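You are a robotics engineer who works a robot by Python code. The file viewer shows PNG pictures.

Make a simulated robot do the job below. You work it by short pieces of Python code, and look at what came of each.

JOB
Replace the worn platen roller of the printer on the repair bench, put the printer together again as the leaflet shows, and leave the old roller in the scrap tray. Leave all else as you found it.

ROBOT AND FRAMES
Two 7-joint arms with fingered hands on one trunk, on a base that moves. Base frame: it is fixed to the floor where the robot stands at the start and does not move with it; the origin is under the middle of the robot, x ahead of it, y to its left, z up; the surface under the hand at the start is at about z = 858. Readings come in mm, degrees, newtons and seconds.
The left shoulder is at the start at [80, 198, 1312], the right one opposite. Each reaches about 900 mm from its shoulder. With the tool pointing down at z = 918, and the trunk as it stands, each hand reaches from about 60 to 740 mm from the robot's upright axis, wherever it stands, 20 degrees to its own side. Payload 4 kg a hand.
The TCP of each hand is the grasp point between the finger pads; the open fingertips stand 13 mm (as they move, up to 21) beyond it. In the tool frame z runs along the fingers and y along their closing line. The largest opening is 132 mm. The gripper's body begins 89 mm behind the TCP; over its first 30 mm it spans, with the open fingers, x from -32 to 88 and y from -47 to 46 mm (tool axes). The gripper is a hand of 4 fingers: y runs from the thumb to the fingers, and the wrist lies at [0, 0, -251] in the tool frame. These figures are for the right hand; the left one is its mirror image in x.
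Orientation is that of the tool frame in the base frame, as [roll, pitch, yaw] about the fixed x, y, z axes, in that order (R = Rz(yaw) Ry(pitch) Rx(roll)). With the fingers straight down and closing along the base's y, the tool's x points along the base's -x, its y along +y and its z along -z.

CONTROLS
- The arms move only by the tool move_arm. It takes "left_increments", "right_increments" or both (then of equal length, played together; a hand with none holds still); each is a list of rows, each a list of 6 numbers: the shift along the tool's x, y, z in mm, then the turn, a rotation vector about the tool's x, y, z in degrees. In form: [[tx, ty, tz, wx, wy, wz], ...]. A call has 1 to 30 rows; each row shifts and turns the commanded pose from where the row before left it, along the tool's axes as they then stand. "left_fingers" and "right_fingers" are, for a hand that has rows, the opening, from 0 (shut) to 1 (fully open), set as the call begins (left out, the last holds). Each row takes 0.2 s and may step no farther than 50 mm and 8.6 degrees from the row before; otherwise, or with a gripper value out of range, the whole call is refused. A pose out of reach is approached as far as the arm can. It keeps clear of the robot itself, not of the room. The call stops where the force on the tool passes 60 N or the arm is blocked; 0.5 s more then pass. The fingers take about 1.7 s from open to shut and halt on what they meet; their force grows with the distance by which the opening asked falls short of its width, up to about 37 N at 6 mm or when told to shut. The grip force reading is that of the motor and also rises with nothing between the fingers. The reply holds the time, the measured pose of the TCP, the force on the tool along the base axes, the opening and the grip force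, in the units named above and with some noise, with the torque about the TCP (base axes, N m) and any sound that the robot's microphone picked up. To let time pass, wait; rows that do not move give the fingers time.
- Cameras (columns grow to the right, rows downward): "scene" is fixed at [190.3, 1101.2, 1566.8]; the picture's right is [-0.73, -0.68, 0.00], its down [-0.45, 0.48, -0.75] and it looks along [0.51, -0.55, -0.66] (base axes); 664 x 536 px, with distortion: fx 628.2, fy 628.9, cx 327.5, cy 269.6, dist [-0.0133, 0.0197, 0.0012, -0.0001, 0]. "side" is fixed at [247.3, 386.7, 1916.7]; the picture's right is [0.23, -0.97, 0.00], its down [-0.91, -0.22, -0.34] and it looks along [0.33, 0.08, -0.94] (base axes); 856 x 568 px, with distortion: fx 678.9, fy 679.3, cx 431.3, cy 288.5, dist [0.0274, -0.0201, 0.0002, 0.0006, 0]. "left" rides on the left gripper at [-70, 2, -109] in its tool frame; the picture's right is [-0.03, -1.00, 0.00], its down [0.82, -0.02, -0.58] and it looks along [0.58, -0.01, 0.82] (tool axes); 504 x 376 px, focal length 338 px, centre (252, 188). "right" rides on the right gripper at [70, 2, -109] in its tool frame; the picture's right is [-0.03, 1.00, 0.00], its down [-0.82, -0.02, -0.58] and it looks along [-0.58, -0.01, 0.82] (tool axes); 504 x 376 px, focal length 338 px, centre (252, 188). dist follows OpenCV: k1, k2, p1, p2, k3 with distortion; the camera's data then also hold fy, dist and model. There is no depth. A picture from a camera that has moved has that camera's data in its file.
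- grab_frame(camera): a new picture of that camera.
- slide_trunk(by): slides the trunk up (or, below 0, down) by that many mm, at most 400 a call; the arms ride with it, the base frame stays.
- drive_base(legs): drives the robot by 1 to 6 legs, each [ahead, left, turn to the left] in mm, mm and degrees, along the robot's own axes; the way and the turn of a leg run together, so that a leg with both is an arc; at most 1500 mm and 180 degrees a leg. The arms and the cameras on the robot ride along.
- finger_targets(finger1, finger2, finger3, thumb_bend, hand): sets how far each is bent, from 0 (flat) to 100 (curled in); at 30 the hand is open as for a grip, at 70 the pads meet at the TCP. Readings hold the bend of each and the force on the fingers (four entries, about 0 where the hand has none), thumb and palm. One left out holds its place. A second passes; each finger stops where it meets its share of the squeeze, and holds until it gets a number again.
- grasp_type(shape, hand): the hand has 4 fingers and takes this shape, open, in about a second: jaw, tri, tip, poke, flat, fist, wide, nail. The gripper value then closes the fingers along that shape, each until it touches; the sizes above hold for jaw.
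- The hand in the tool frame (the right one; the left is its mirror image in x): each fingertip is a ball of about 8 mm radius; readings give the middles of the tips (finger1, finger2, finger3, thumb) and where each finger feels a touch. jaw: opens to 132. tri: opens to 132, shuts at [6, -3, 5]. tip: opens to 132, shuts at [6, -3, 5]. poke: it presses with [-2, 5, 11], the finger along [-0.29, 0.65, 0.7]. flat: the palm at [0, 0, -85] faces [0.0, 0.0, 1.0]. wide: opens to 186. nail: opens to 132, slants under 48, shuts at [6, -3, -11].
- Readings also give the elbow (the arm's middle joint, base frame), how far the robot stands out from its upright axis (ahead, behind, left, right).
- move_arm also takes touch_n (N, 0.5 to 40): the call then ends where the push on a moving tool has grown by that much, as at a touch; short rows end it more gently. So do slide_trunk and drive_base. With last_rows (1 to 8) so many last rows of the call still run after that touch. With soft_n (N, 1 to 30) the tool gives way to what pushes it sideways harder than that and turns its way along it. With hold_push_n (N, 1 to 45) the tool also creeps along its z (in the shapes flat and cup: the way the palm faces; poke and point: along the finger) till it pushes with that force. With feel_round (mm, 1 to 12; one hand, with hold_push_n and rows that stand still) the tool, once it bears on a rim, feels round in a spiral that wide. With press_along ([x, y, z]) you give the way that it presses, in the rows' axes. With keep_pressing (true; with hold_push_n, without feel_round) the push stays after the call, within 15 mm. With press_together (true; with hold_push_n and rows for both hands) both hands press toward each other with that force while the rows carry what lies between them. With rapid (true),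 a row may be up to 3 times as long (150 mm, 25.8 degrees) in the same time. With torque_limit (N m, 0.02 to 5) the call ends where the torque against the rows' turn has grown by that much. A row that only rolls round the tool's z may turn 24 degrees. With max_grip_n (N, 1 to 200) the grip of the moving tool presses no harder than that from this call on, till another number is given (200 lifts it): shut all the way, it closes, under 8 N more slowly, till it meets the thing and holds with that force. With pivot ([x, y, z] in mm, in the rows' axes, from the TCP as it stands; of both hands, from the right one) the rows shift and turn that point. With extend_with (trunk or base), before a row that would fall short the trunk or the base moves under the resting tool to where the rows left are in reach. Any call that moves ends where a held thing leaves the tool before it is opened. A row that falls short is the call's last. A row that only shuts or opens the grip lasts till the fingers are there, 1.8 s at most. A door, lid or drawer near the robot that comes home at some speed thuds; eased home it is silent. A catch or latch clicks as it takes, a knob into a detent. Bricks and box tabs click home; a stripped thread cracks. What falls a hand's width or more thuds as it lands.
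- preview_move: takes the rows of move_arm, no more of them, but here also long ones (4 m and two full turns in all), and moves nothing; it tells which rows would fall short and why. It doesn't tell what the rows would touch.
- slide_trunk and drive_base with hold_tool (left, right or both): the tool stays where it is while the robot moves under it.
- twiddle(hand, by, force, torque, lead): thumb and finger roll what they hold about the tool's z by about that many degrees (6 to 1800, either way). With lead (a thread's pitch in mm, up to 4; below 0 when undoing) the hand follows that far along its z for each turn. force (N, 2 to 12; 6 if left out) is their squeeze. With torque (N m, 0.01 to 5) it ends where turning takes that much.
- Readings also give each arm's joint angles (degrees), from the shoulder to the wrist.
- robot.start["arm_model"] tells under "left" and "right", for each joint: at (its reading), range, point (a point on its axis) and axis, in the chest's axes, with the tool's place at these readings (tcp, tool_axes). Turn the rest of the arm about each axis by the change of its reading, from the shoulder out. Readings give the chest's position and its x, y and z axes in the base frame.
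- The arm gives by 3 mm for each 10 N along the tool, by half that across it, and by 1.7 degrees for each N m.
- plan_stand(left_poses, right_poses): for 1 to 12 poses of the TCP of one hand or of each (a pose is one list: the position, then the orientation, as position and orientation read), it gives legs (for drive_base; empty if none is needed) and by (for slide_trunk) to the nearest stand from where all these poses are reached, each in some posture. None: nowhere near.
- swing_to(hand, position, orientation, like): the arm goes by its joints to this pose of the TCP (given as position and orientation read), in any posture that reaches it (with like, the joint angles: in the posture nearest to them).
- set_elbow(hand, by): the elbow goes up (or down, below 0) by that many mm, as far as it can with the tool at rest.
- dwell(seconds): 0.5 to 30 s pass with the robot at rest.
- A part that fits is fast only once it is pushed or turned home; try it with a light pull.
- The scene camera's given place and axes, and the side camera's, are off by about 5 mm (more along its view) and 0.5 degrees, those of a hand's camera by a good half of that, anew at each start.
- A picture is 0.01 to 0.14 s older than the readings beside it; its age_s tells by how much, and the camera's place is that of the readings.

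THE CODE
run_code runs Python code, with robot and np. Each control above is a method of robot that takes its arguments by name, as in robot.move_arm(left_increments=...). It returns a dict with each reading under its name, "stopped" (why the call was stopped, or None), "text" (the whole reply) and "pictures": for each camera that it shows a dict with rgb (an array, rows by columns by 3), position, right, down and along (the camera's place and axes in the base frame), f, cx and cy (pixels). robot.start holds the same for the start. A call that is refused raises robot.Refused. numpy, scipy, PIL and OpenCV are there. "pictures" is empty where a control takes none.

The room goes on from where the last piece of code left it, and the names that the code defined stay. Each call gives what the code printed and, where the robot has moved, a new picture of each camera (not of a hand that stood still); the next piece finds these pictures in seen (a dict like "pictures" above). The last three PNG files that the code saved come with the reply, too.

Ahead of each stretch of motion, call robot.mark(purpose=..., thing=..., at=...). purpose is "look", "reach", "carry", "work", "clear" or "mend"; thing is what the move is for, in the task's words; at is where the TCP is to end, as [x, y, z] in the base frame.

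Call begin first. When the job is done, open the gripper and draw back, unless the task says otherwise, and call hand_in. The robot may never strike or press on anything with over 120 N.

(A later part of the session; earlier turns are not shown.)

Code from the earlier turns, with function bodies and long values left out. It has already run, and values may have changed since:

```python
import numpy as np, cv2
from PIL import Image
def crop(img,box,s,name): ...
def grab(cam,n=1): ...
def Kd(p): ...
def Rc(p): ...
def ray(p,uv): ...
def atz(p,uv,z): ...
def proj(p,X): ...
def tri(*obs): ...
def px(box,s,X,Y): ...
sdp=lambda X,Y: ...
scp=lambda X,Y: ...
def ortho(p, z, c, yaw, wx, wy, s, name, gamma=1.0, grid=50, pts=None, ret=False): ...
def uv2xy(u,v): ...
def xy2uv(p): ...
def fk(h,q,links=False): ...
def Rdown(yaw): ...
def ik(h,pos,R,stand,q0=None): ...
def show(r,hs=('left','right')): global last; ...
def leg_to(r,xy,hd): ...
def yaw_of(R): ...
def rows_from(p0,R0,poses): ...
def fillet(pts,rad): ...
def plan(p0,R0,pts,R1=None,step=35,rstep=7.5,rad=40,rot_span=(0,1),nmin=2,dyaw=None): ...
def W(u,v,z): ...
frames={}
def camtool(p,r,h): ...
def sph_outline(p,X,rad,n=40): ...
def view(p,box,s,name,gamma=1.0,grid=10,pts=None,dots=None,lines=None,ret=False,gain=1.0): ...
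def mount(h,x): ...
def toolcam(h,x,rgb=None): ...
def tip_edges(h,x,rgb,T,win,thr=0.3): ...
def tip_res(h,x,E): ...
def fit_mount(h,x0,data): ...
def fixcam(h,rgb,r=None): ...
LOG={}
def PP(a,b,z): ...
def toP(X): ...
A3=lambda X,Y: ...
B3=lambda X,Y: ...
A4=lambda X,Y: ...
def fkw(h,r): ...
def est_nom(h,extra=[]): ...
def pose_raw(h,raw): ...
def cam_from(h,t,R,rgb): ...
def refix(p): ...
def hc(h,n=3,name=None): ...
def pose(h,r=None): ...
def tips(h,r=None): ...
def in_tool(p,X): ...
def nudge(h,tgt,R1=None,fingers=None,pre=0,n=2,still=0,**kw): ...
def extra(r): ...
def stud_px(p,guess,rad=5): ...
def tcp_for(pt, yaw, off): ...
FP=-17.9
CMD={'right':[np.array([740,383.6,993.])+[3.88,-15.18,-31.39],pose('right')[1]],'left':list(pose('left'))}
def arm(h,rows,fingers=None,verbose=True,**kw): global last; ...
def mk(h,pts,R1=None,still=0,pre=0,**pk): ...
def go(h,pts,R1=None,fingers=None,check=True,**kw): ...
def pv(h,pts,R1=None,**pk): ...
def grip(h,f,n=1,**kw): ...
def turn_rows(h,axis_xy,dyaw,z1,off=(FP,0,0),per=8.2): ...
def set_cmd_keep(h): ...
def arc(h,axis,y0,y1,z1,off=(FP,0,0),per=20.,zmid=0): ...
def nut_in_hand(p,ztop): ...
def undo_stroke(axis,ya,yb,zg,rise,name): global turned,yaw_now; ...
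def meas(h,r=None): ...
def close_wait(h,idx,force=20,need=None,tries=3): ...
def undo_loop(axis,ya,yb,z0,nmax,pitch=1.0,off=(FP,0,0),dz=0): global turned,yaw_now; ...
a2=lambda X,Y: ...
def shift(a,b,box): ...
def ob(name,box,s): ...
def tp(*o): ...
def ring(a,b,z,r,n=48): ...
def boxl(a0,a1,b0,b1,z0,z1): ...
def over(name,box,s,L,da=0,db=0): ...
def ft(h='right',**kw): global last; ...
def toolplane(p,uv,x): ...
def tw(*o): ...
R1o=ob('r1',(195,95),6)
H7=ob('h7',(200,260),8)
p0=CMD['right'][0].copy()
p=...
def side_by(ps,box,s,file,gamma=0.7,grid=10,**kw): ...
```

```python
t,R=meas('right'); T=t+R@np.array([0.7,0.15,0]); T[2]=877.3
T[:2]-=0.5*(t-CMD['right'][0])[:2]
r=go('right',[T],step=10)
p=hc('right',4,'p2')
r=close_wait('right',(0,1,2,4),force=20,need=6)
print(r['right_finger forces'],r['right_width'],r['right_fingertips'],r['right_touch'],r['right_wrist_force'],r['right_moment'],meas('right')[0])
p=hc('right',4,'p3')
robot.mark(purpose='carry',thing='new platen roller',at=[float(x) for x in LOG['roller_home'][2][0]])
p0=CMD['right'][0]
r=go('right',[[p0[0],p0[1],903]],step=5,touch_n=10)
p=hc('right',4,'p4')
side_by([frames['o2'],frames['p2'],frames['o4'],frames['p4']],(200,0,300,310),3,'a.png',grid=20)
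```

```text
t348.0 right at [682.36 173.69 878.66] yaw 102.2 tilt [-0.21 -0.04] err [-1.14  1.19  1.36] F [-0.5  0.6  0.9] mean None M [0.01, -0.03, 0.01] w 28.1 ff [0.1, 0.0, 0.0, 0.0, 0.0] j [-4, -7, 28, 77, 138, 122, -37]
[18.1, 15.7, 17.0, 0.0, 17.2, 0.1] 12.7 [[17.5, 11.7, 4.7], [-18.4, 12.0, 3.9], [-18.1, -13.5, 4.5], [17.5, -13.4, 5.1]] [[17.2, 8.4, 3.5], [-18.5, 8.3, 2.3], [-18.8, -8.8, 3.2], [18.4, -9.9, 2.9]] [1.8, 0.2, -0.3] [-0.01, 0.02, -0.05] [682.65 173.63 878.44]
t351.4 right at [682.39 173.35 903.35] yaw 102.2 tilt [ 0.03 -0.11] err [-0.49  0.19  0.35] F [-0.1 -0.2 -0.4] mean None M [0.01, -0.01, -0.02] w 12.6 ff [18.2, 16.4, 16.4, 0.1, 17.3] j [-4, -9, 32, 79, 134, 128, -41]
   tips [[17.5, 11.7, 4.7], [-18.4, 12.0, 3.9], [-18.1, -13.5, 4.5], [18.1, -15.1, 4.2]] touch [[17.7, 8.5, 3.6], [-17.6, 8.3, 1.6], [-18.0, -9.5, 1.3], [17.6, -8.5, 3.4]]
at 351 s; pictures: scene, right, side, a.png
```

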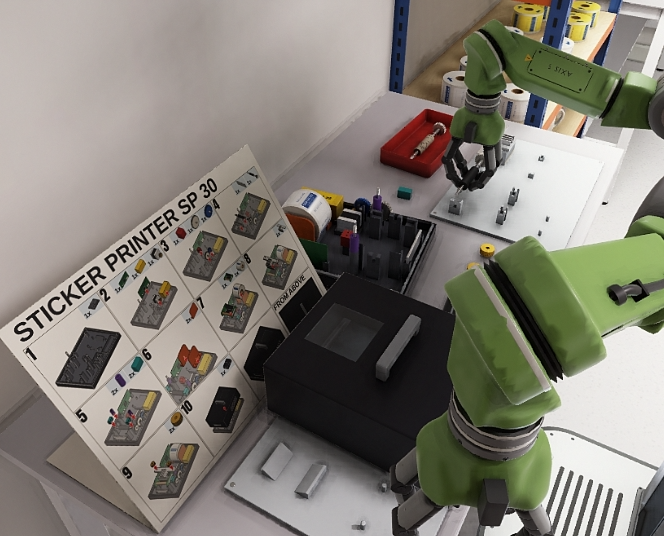

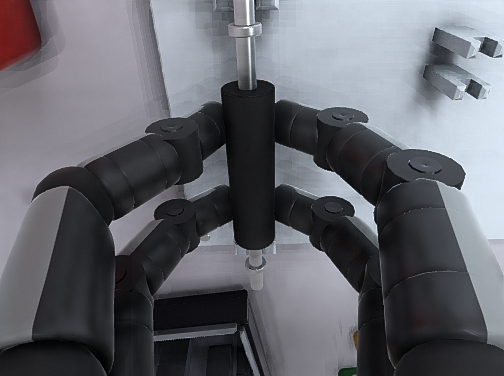

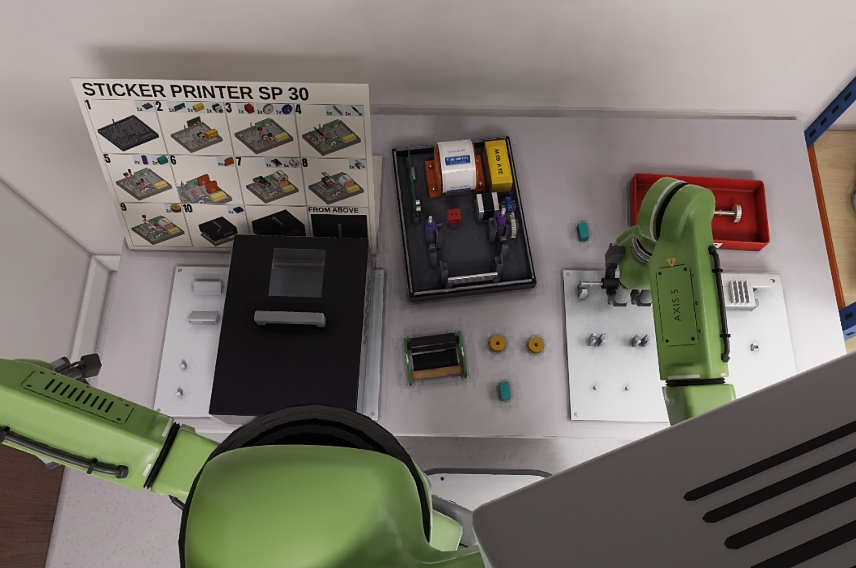

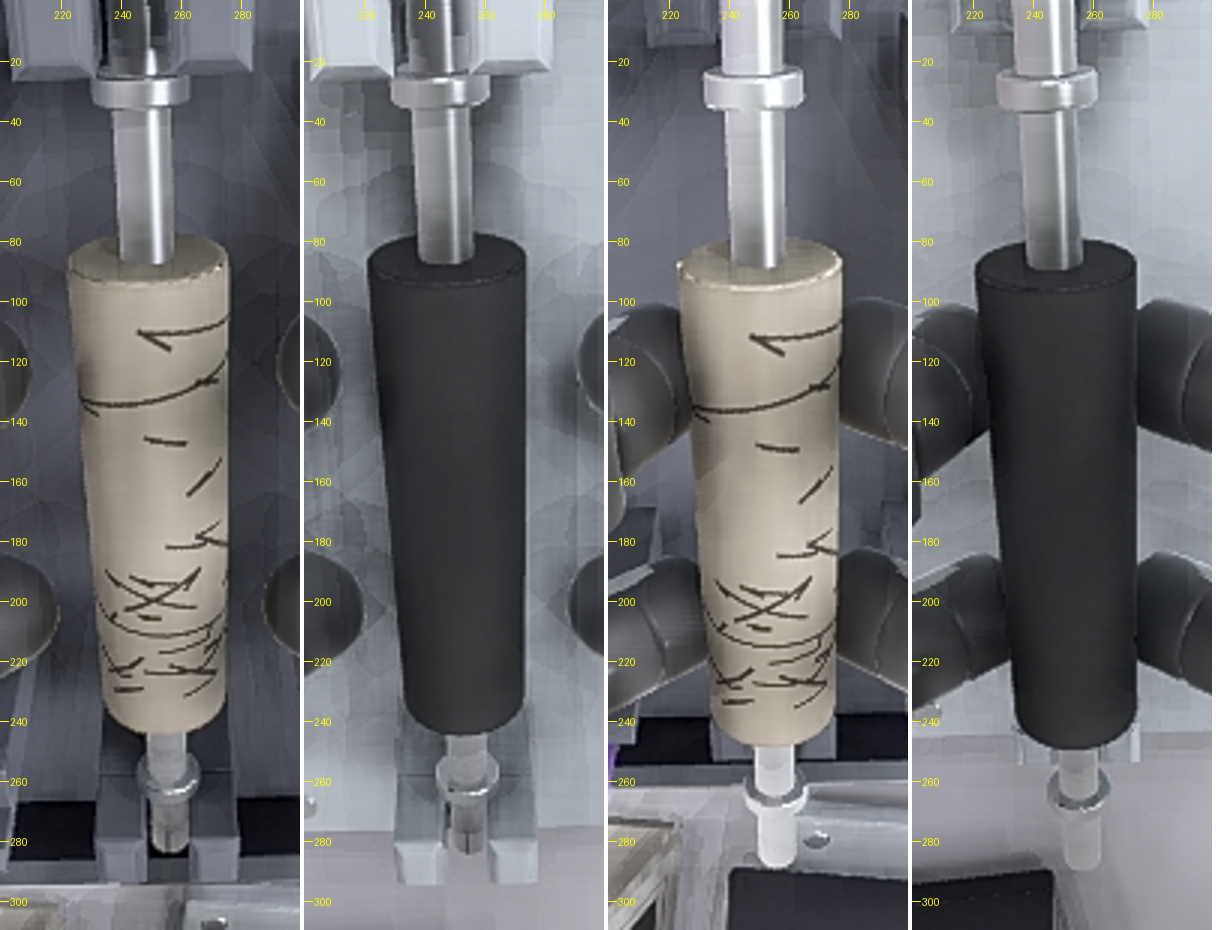

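```python
side_by([frames['o2'],frames['o3'],frames['p4']],(195,0,295,50),4,'x.png')
ims=[view(frames[k],(195,0,295,45),11,'',gamma=0.7,ret=True) for k in ['o2','p4']]
im=Image.new('RGB',(1100,995));im.paste(ims[0],(0,0));im.paste(ims[1],(0,500));im.save('a.png')
side_by([frames['o2'],frames['p4']],(225,235,285,300),10,'b.png')
```

```text
at 351 s; pictures: x.png, a.png, b.png
```

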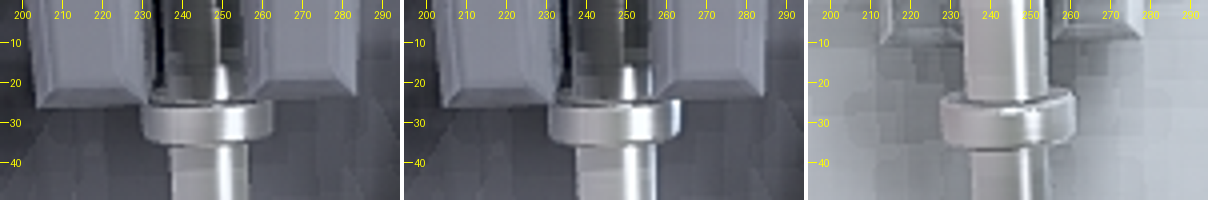

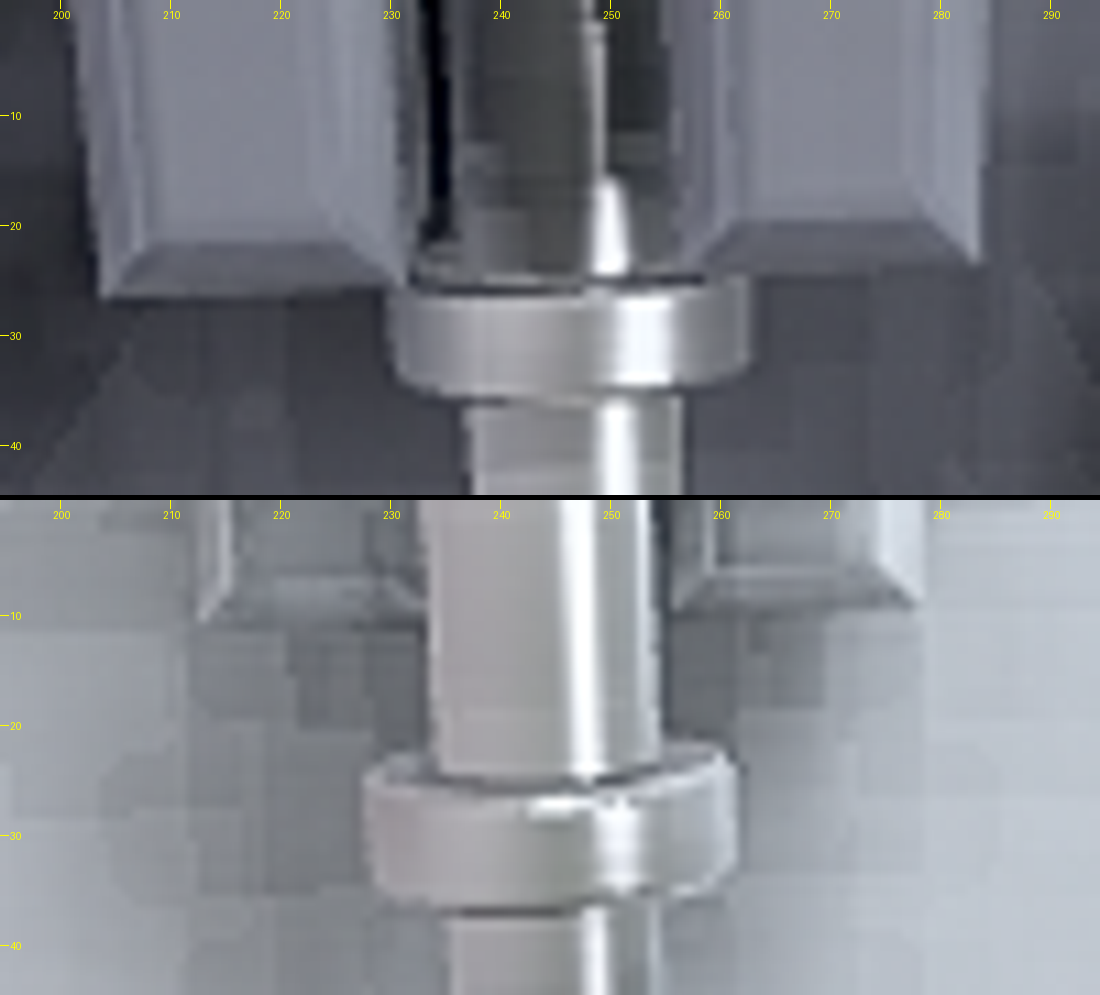

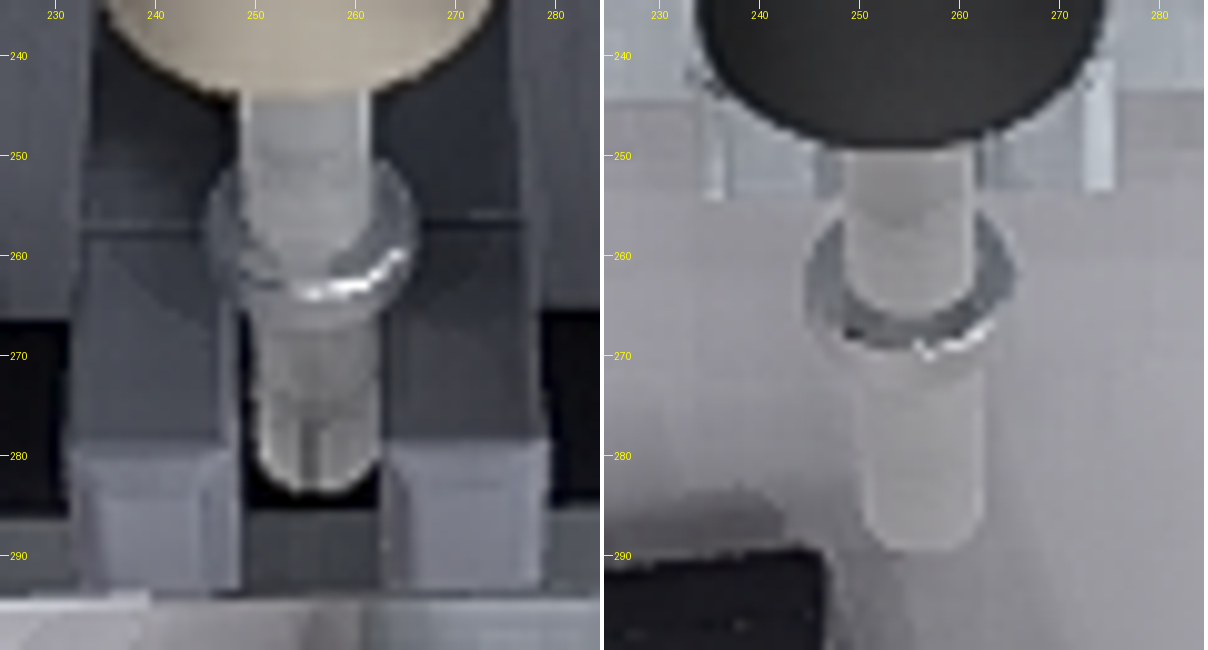

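```python
o1,o2,o3,p4=[frames[k] for k in ['o1','o2','o3','p4']]
for nm,a,b in [('R back',(216,8.7),(203.8,26.4)),('R front',(277.5,6.6),(283.5,23.5)),('L back in',(235,228.7),(231.2,279)),('L front in',(275.5,228.2),(279.3,278.4)),('L back out',(235.5,242.7),(232,293.8)),('L front out',(275.5,241.6),(278.5,293.2))]:
    print(nm,tp((o1,a),(o2,b)))
def toolz(p,uv,z):
    o,v=ray(p,uv);o=in_tool(p,o);v=p['R'].T@v;return (o+v*(z-o[2])/v[2])
# collars in o2 (old roller seated), z known
zt=o2['t'][2]-899.3;print(zt)
cR=toolz(o2,(246.3,29.3),zt);cL=toolz(o2,(255.6,258.6),zt);print(cR.round(2),cL.round(2),np.linalg.norm(cR-cL))
for z in [4,3,2,1,0]:
    a=toolz(p4,(244.6,29.8),z);b=toolz(p4,(255.1,263.6),z);print(z,a.round(2),b.round(2),np.linalg.norm(a-b).round(2))
for z in [908,910,912]:
    print(z,[toP(atz(o2,q,z)) for q in [(203.8,26.4),(283.5,23.5),(231.2,279),(279.3,278.4)]])
    print(z,[toP(atz(o1,q,z)) for q in [(216,8.7),(277.5,6.6),(235,228.7),(275.5,228.2)]])
```

```text
R back (array([-26.4, -54.9, 924.9]), [0.4, 0.4])
R front (array([-47.5, -51.3, 900.8]), [0.5, 0.5])
L back in (array([-24.6,  53.5, 910.3]), [0.5, 0.5])
L front in (array([-46.7,  54.7, 909.6]), [0.4, 0.4])
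L back out (array([-24.3,  63.6, 910.7]), [0.4, 0.4])
L front out (array([-46.4,  62.8, 911.5]), [0.6, 0.6])
4.257197499086374
[49.88 -0.18  4.26] [-52.05   0.05   4.26] 101.93078039741789
4 [49.8 -0.7  4. ] [-55.27  -0.28   4.  ] 105.08
3 [49.99 -0.67  3.  ] [-54.16  -0.26   3.  ] 104.15
2 [50.17 -0.65  2.  ] [-53.05  -0.24   2.  ] 103.22
1 [50.35 -0.62  1.  ] [-51.94  -0.21   1.  ] 102.29
0 [50.53 -0.59  0.  ] [-50.83  -0.19   0.  ] 101.36
908 [array([-23.9, -52.4, 908. ]), array([-46.5, -52.3, 908. ]), array([-23.9,  56.2, 908. ]), array([-46.4,  56.6, 908. ])]
908 [array([-25. , -52.6, 908. ]), array([-47.5, -52.4, 908. ]), array([-24.9,  55.7, 908. ]), array([-47.2,  56.1, 908. ])]
910 [array([-24.2, -52.7, 910. ]), array([-46.3, -52.6, 910. ]), array([-24.1,  53.8, 910. ]), array([-46.2,  54.2, 910. ])]
910 [array([-25.2, -52.8, 910. ]), array([-47.4, -52.7, 910. ]), array([-25.1,  53.9, 910. ]), array([-47.1,  54.3, 910. ])]
912 [array([-24.4, -53. , 912. ]), array([-46.1, -53. , 912. ]), array([-24.4,  51.4, 912. ]), array([-46.1,  51.8, 912. ])]
912 [array([-25.4, -53.1, 912. ]), array([-47.3, -52.9, 912. ]), array([-25.3,  52. , 912. ]), array([-46.9,  52.5, 912. ])]
at 351 s; pictures: none, as the robot has not moved
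```

```python
p0=CMD['right'][0]
T=PP(-36.3,-0.4,920.5)
r=go('right',[[p0[0],p0[1],965],PP(-45,-170,992),PP(-36.3,-0.4,992),T],Rdown(110.2),step=28,rad=26,rot_span=(0.15,0.75))
p=hc('right',5,'p5');print(toP(meas('right')[0]),toP(p['t']))
view(p,(195,0,295,45),11,'a.png',gamma=0.7)
view(p,(215,225,295,300),10,'b.png',gamma=0.7)
```

```text
t355.6 right at [684.4  425.46 919.12] yaw 110.3 tilt [ 0.32 -0.27] err [-1.33 -0.33 -1.38] F [ 0.9 -0.1 -0.6] mean None M [-0.01, -0.01, 0.01] w 12.3 ff [17.9, 16.0, 16.2, 0.0, 17.6] j [-32, 24, 16, 56, 140, 118, -15]
   tips [[17.5, 11.7, 4.7], [-18.4, 12.0, 3.9], [-17.5, -11.9, 3.6], [18.0, -12.7, 4.4]] touch [[17.6, 6.2, 3.2], [-18.1, 8.2, 2.1], [-17.6, -8.0, 2.0], [17.6, -8.9, 2.7]]
[-37.7  -0.2 919.1] [-37.7  -0.3 919.3]
at 356 s; pictures: scene, right, side, a.png, b.png
```

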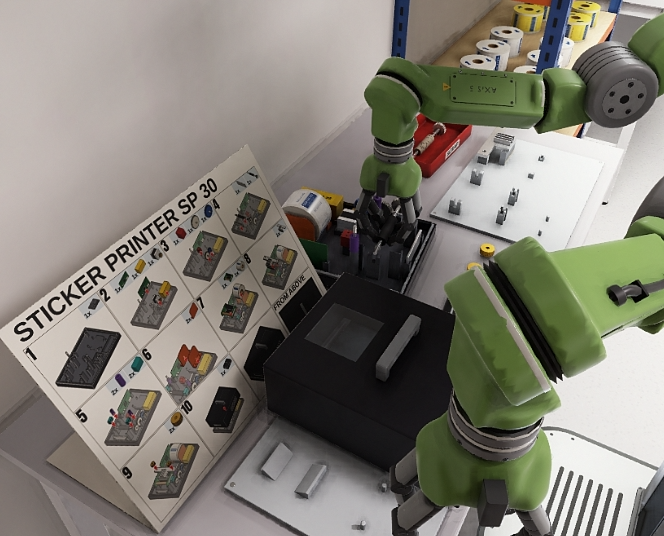

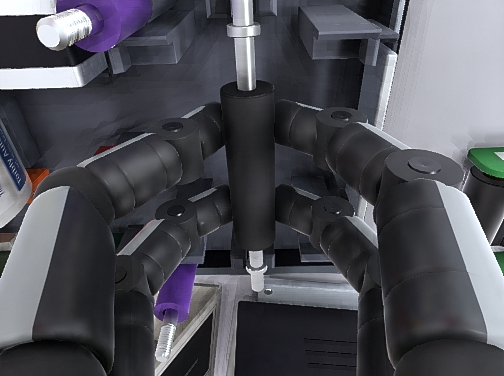

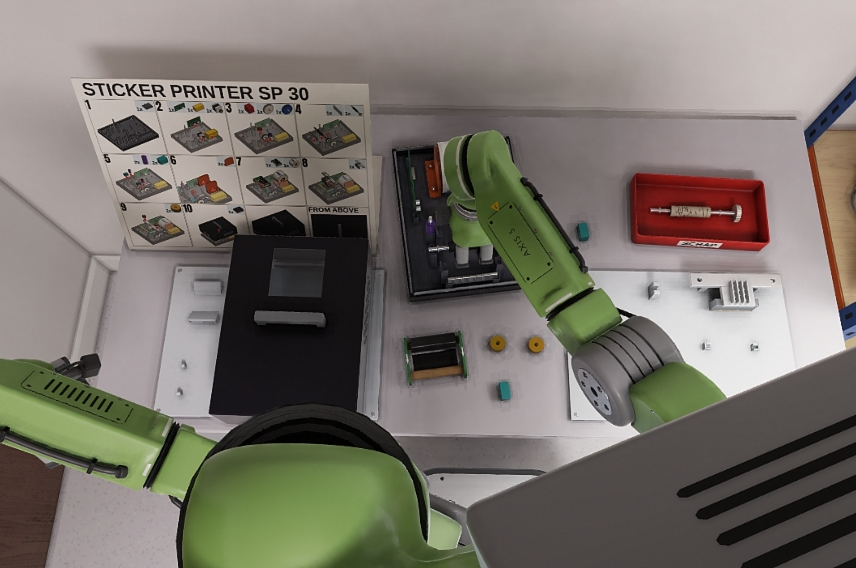

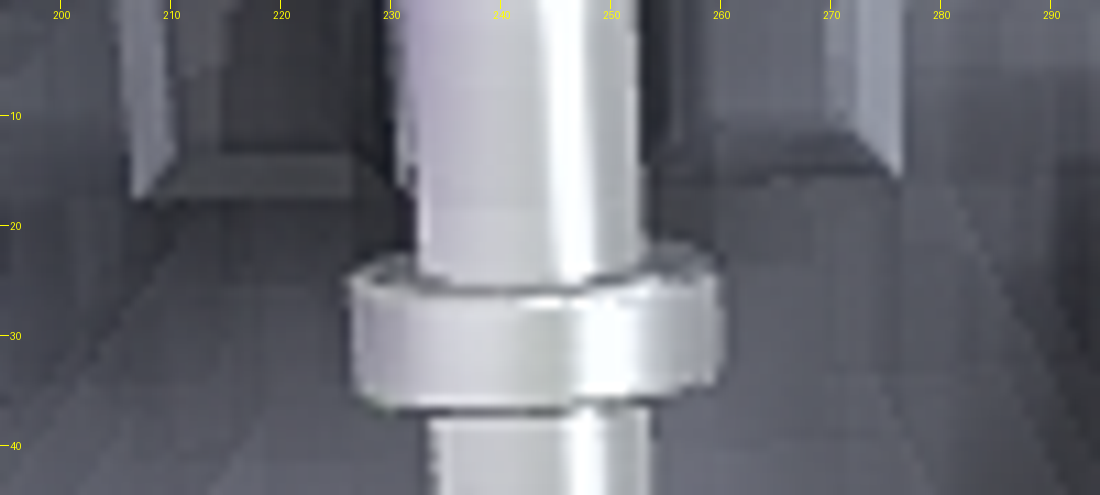

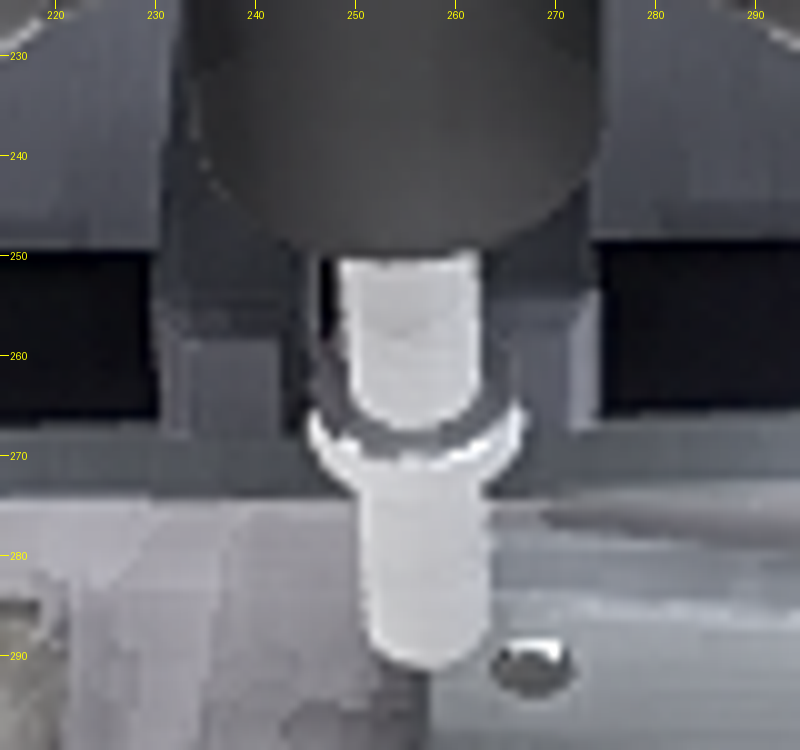

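```python
p5=frames['p5']
sR=(atz(p5,(206.8,17.6),910)+atz(p5,(276.5,15.4),910))/2; sL=(atz(p5,(229.7,254.7),910)+atz(p5,(274.8,253.7),910))/2
print('slots',toP(sR),toP(sL))
for z in [1,0.5,0]:
    a=toolz(p5,(243.3,30.0),z);b=toolz(p5,(255.8,264.6),z);print(z,a.round(2),b.round(2),np.linalg.norm(a-b).round(2),toP(p5['t']+p5['R']@a),toP(p5['t']+p5['R']@b))
print(toP(CMD['right'][0]),yaw_of(CMD['right'][1]))
```

```text
slots [-36.1 -53.1 910. ] [-35.9  53.6 910. ]
1 [50.3  -1.01  1.  ] [-52.65   0.1    1.  ] 102.96 [-36.8 -50.6 918.6] [-37.7  52.3 918. ]
0.5 [50.4 -1.   0.5] [-52.09   0.11   0.5 ] 102.49 [-36.8 -50.7 919.1] [-37.7  51.8 918.5]
0 [50.49 -0.98 -0.  ] [-51.53   0.12   0.  ] 102.02 [-36.8 -50.8 919.6] [-37.7  51.2 919. ]
[-36.6  -0.4 920.2] 110.22194606109326
at 356 s; pictures: none, as the robot has not moved
```

```python
robot.mark(purpose='work',thing='new platen roller',at=[float(x) for x in PP(-36.4,-0.4,899.7)])
r=go('right',[PP(-35.9,-0.5,917),PP(-36.1,-0.5,897.5)],Rdown(109.65),step=2.5,rad=1,rot_span=(0,0.2),touch_n=4)
p=hc('right',5,'p6');print(toP(meas('right')[0]),toP(p['t']))
side_by([frames['o2'],p],(195,0,295,50),6,'a.png')
side_by([frames['o2'],p],(225,235,285,305),10,'b.png')
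```

```text
t359.0 right at [685.61 426.77 900.21] yaw 109.8 tilt [ 0.27 -0.47] err [-0.35  1.01  2.71] F [-0.7 -0.8 -0.9] mean None M [-0.02, -0.02, -0.01] w 12.5 ff [18.3, 16.3, 16.2, 0.0, 18.8] j [-32, 26, 13, 53, 142, 113, -12]
   STOP stopped in row 13 (right hand): the force on the tool changed by as much as was asked; the commanded pose now lies on the row's line, as far along as the tool got
   tips [[17.5, 11.7, 4.7], [-18.4, 12.0, 3.9], [-17.5, -11.9, 3.6], [17.9, -12.7, 4.2]] touch [[18.6, 7.0, 3.2], [-18.0, 7.2, 1.9], [-18.1, -8.0, 2.4], [17.8, -9.0, 3.3]]
[-36.1   0.6 900.2] [-36.    0.3 899.9]
at 359 s; pictures: scene, right, side, a.png, b.png
```

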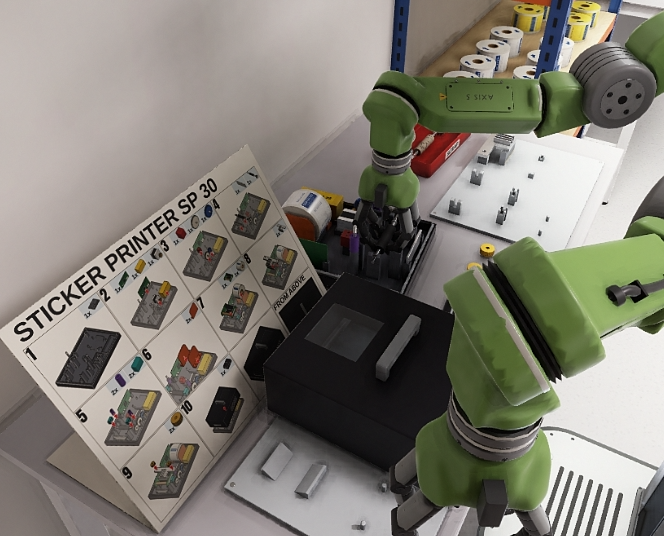

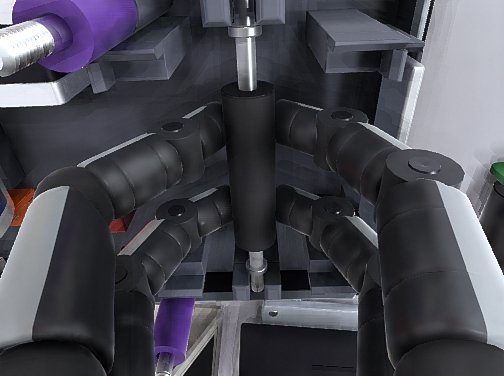

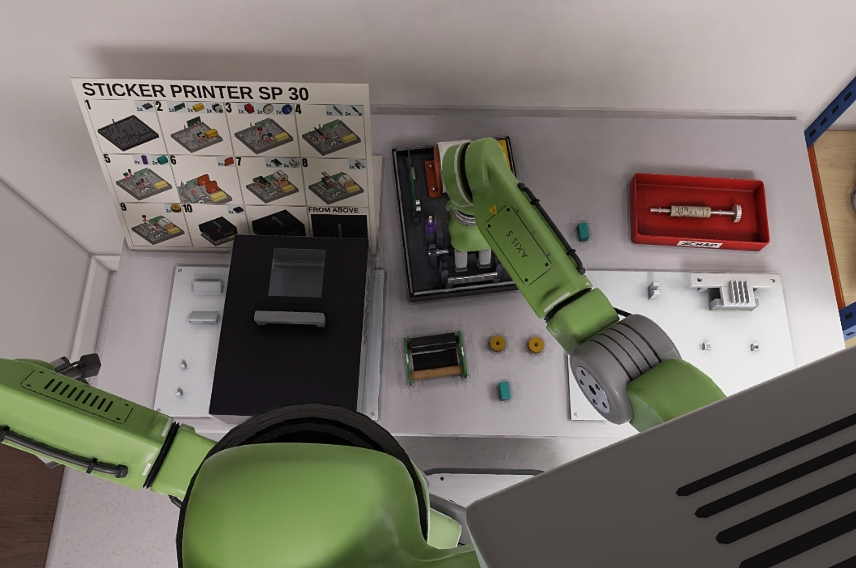

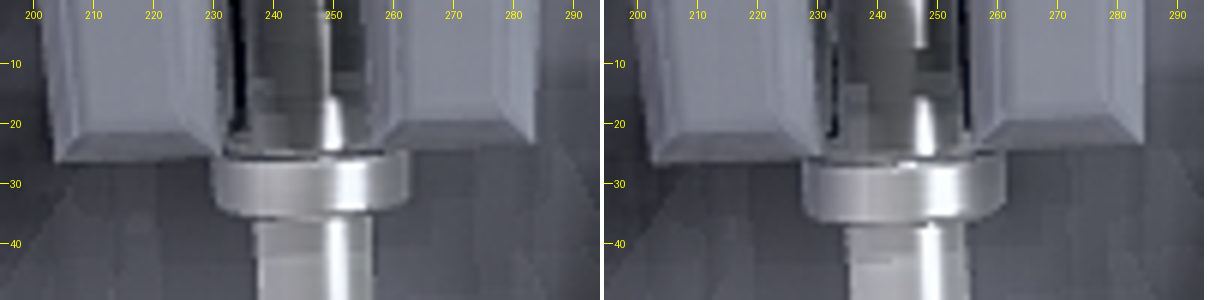

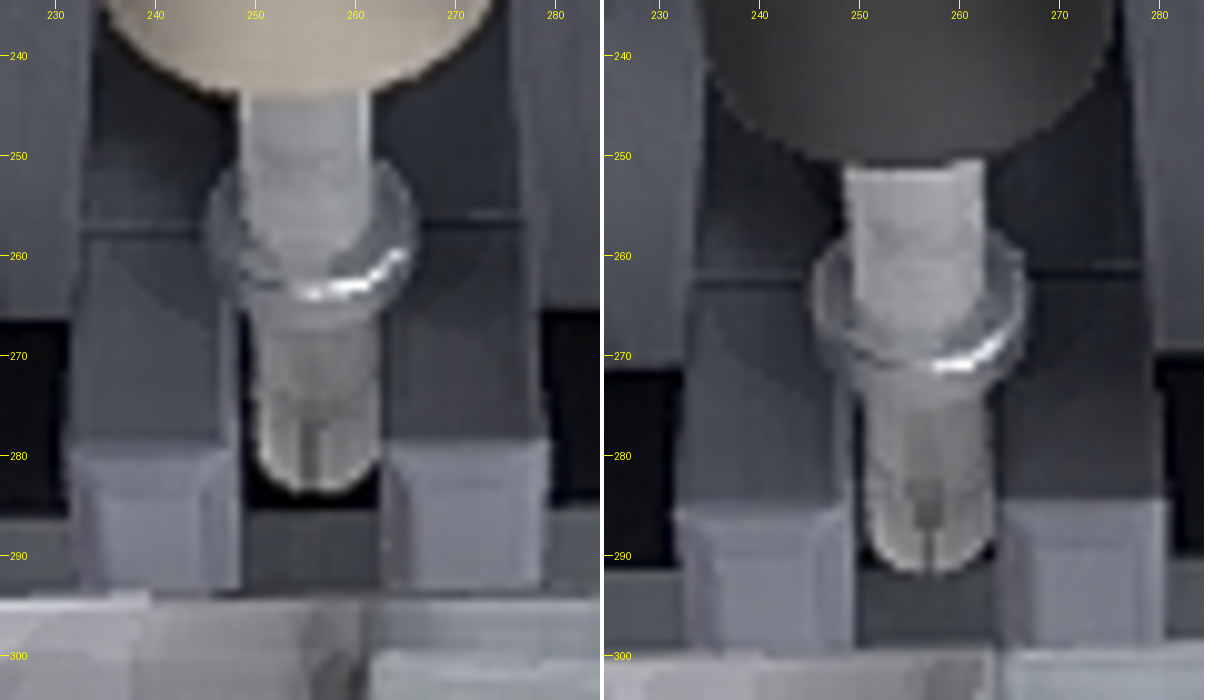

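```python
k14=frames['k14']
cs=[atz(k14,q,867.7) for q in [(230.5,143),(260.3,142.7),(261,187),(233,187.3)]]
print([toP(c) for c in cs]); capR_xy=np.mean(cs,0); print(capR_xy,toP(capR_xy), toP(atz(k14,(231.5,127.3),852)),toP(atz(k14,(259.5,127),852)))
p0=CMD['right'][0].copy()
robot.mark(purpose='clear',thing='new platen roller',at=[float(p0[0]),float(p0[1]),938.])
r=grip('right',0.22,n=3)
hc('right',4,'p7')
r=go('right',[[p0[0],p0[1],937]],step=14)
p=hc('right',5,'p8');print(toP(meas('right')[0]),toP(p['t']))
side_by([frames['o1'],p],(210,0,290,80),7,'a.png')
side_by([frames['o1'],p],(225,175,285,250),10,'b.png')
```

```text
[array([ -25. , -208.1,  867.7]), array([ -24.7, -193.9,  867.7]), array([   1.1, -194. ,  867.7]), array([   0.7, -208.6,  867.7])]
[778.5 246.1 867.7] [ -12.  -201.1  867.7] [ -25.7 -208.3  852. ] [ -25.4 -194.   852. ]
t360.5 right at [685.48 426.17 900.97] yaw 109.9 tilt [ 0.03 -0.17] err [-0.13 -0.6   0.76] F [ 0.4 -0.8 -0.7] mean [0.12, -0.1, -0.31] M [-0.04, -0.01, 0.02] w 28.7 ff [0.0, 0.0, 0.0, 0.0, 0.0] j [-32, 26, 13, 53, 143, 113, -12]
t361.8 right at [685.09 425.57 938.66] yaw 109.8 tilt [-0.01 -0.12] err [-0.52 -1.2   1.66] F [ 0.6 -0.5 -0.5] mean None M [0.0, -0.03, 0.01] w 28.7 ff [0.0, 0.1, 0.0, 0.0, 0.0] j [-32, 24, 19, 56, 138, 122, -17]
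[-37.   -0.4 938.7] [-36.1   0.3 938.7]
at 362 s; pictures: scene, right, side, a.png, b.png
```

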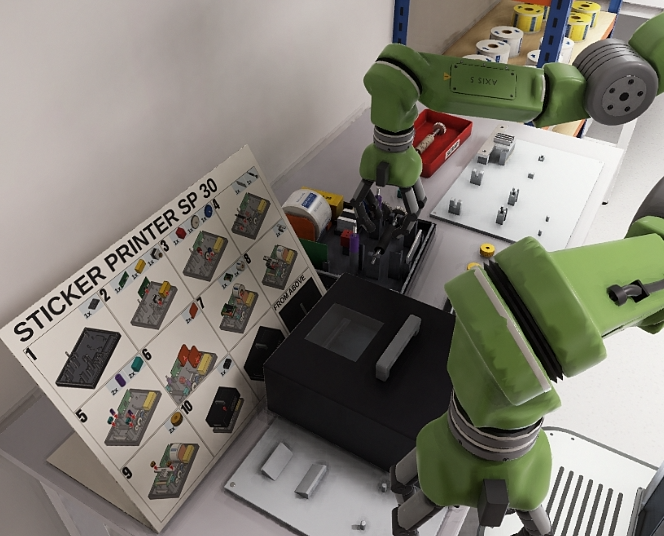

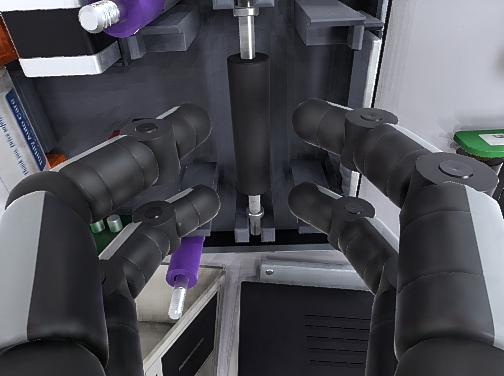

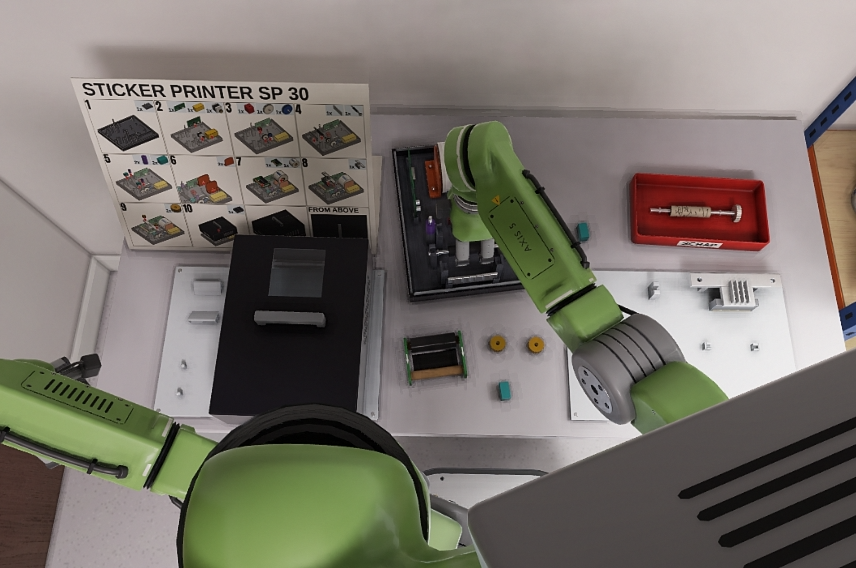

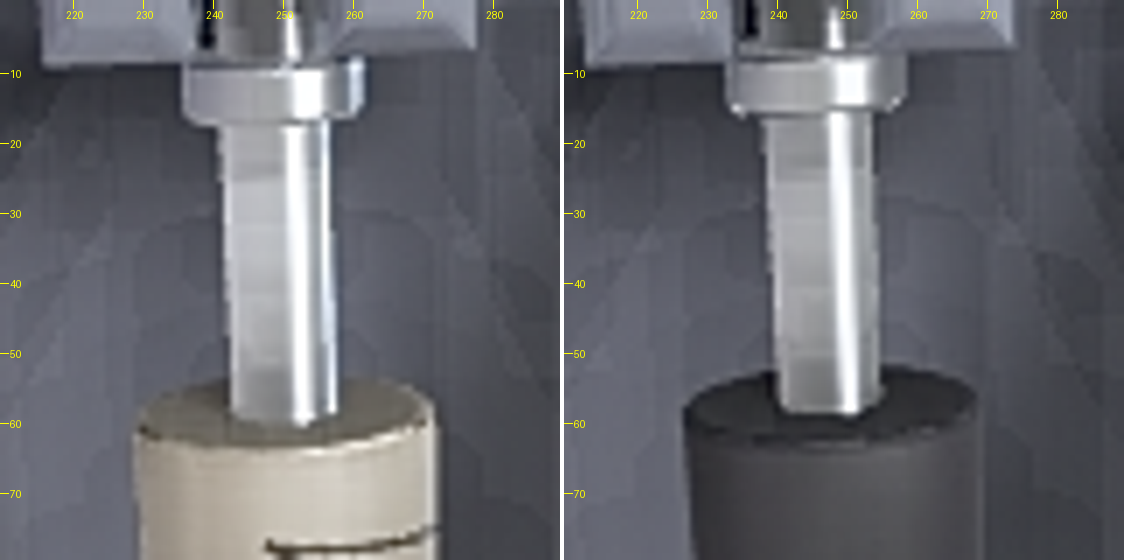

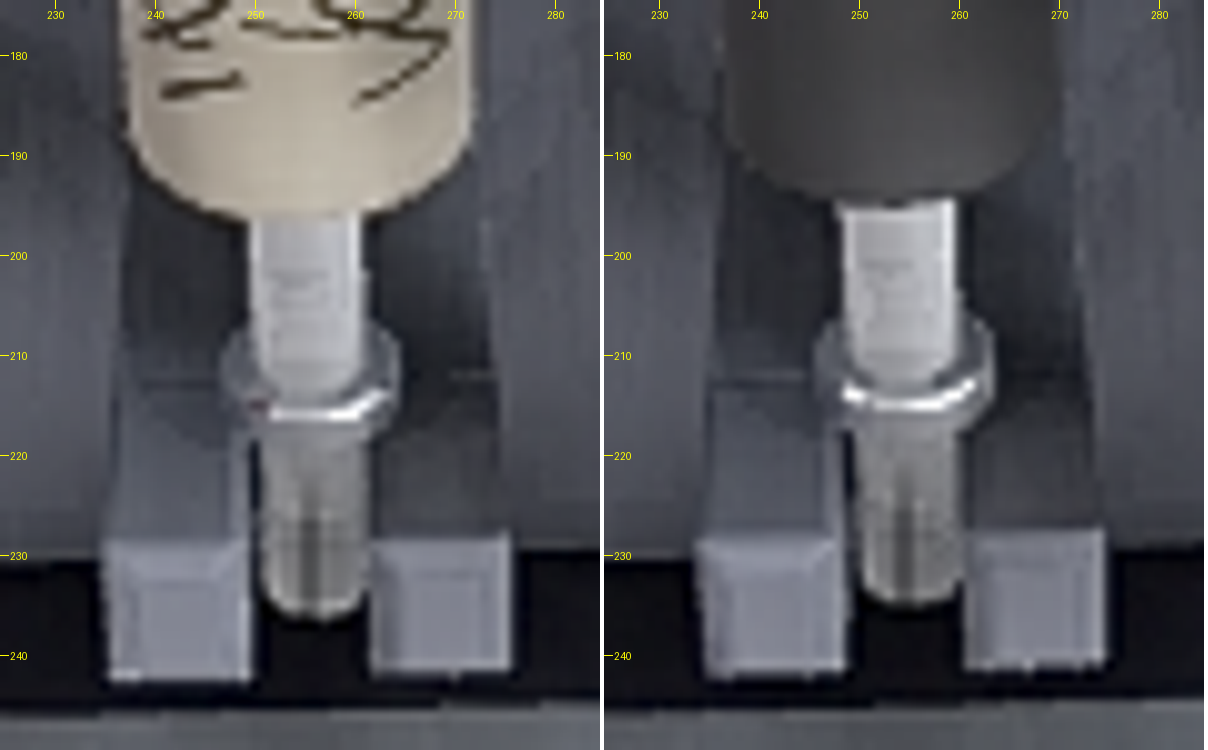

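```python
T=tcp_for([778.5,246.1,869.0],19.7,(FP,-0.3,0))
robot.mark(purpose='reach',thing='right bearing cap',at=[float(x) for x in T])
p0=CMD['right'][0]
r=go('right',[[p0[0],p0[1],992],[T[0]-4,T[1]+6,988],[T[0],T[1],935],[T[0],T[1],884]],Rdown(19.7),step=28,rad=35,rot_span=(0.2,0.85))
p=hc('right',4,'k15');view(p,(190,110,310,230),8,'a.png',gamma=0.8)
print(T)
```

```text
t367.0 right at [760.56 239.78 884.02] yaw 19.6 tilt [0.14 0.25] err [-0.98 -0.57  0.02] F [-0.1 -0.1  0.2] mean None M [0.01, 0.0, 0.01] w 28.7 ff [0.1, 0.1, 0.1, 0.0, 0.1] j [-9, 19, 9, 67, 141, 117, 53]
[761.55 240.35 869.  ]
at 367 s; pictures: scene, right, side, a.png
```

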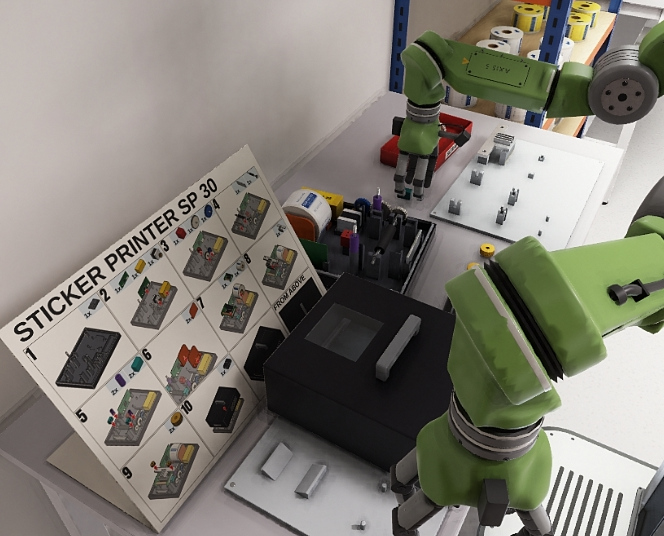

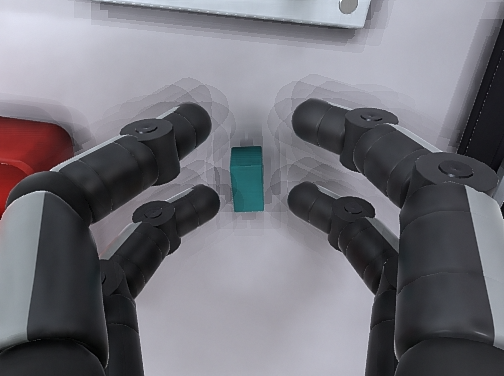

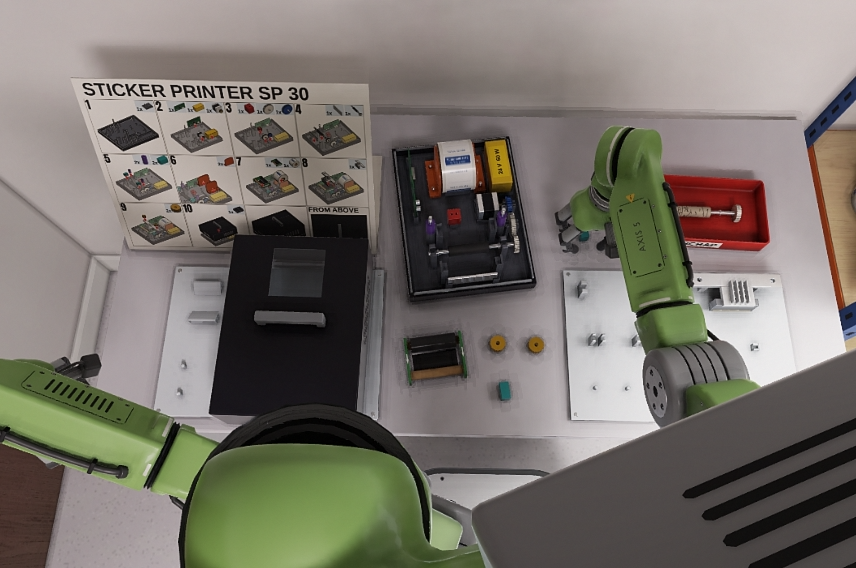

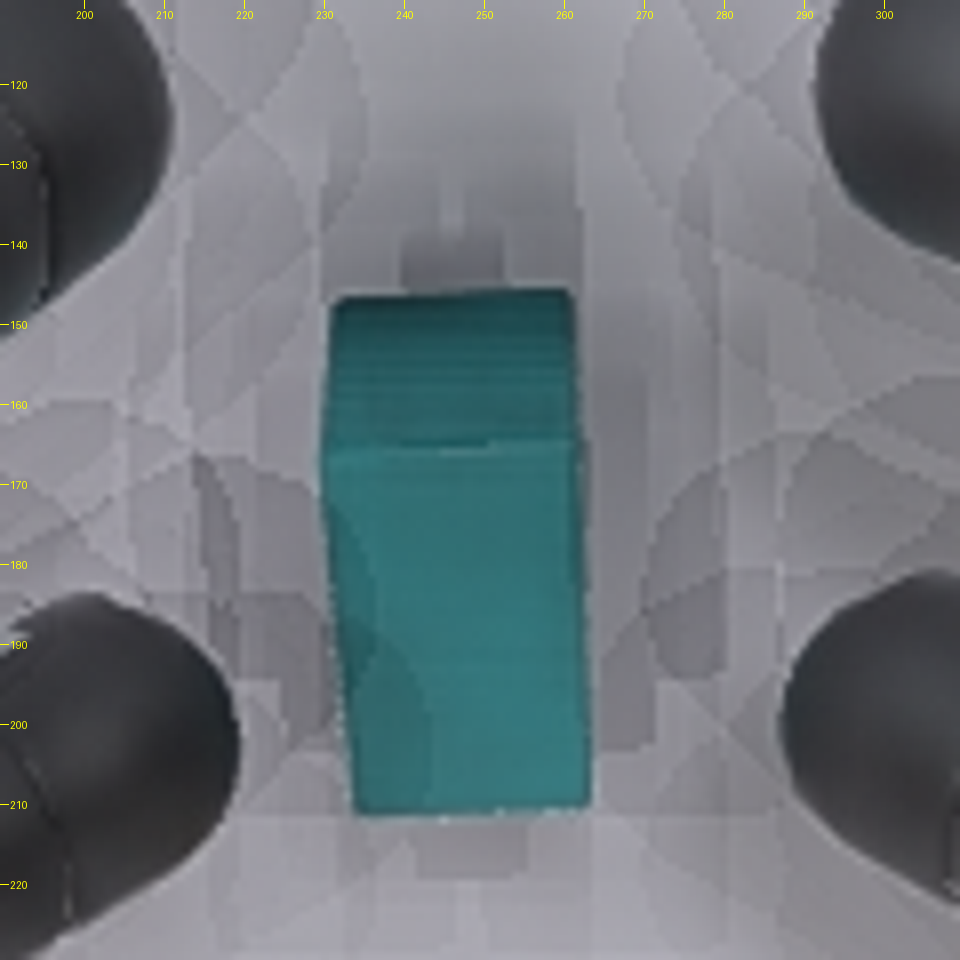

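```python
k15=frames['k15']
cs=[atz(k15,q,867.7) for q in [(229.7,166.5),(261.9,164.6),(263.4,210.3),(233.8,211.3)]]
print([toP(c) for c in cs]); capR_xy=np.mean(cs,0); print(capR_xy,toP(capR_xy), toP(atz(k15,(231,146.7),852)),toP(atz(k15,(261,145.4),852)))
print(toP(k15['t']),yaw_of(k15['R']),toP(k14['t']),yaw_of(k14['R']))
side_by([frames['k12'],frames['k13'],frames['k14'],k15],(215,115,280,235),4.6,'a.png',gamma=0.8)
```

```text
[array([ -24.1, -211.4,  867.7]), array([ -24.4, -197.4,  867.7]), array([   1.2, -197.5,  867.7]), array([   1.1, -211.6,  867.7])]
[780.07 243.13 867.7 ] [ -11.6 -204.5  867.7] [ -25.2 -211.5  852. ] [ -25.2 -197.4  852. ]
[ -30.8 -201.4  883.6] 19.528361922070363 [ -30.  -197.7  901.7] 20.36790720701619
at 367 s; pictures: a.png
```

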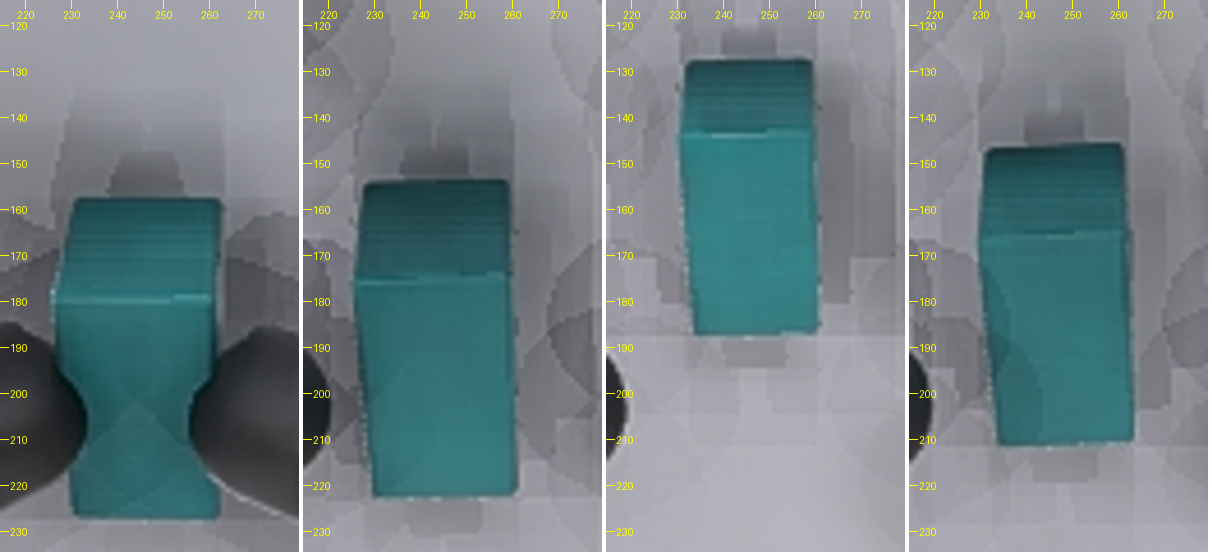

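```python
d=in_tool(k15,capR_xy);print(d)
c0,R0=CMD['right']
T=c0+R0@np.array([d[0]-FP,d[1]+0.3,0]);T[2]=868.8
r=go('right',[[T[0],T[1],876],T],Rdown(20.3),step=6,rad=3)
p=hc('right',4,'k16')
r=ft(finger1=40,finger2=74,finger3=74,thumb_bend=40)
p=hc('right',4,'k17')
side_by([frames['k16'],frames['k17']],(200,140,300,250),6,'a.png',gamma=0.8)
```

```text
[-19.21  -2.81  16.04]
t368.2 right at [763.02 238.6  869.57] yaw 20.1 tilt [0.08 0.21] err [-0.36  0.32  0.77] F [-0.4  0.2  0.2] mean None M [0.03, 0.04, 0.0] w 28.7 ff [0.0, 0.0, 0.1, 0.0, 0.0] j [-9, 21, 7, 65, 143, 113, 54]
t 369.2 bend [42.0, 68.0, 67.0, 44.0] tips [[17.8, 54.4, 6.1], [-19.0, 12.9, 4.0], [-18.4, -12.9, 3.7], [18.3, -57.2, 6.2]] ff [0.0, 5.4, 5.4, 0.1, 0.1, 0.0] touch [None, [-18.4, 7.0, 4.2], [-17.7, -7.3, 3.5], None] F [0.7, 0.0, 0.0] w 96.0 None
at 369 s; pictures: scene, right, side, a.png
```

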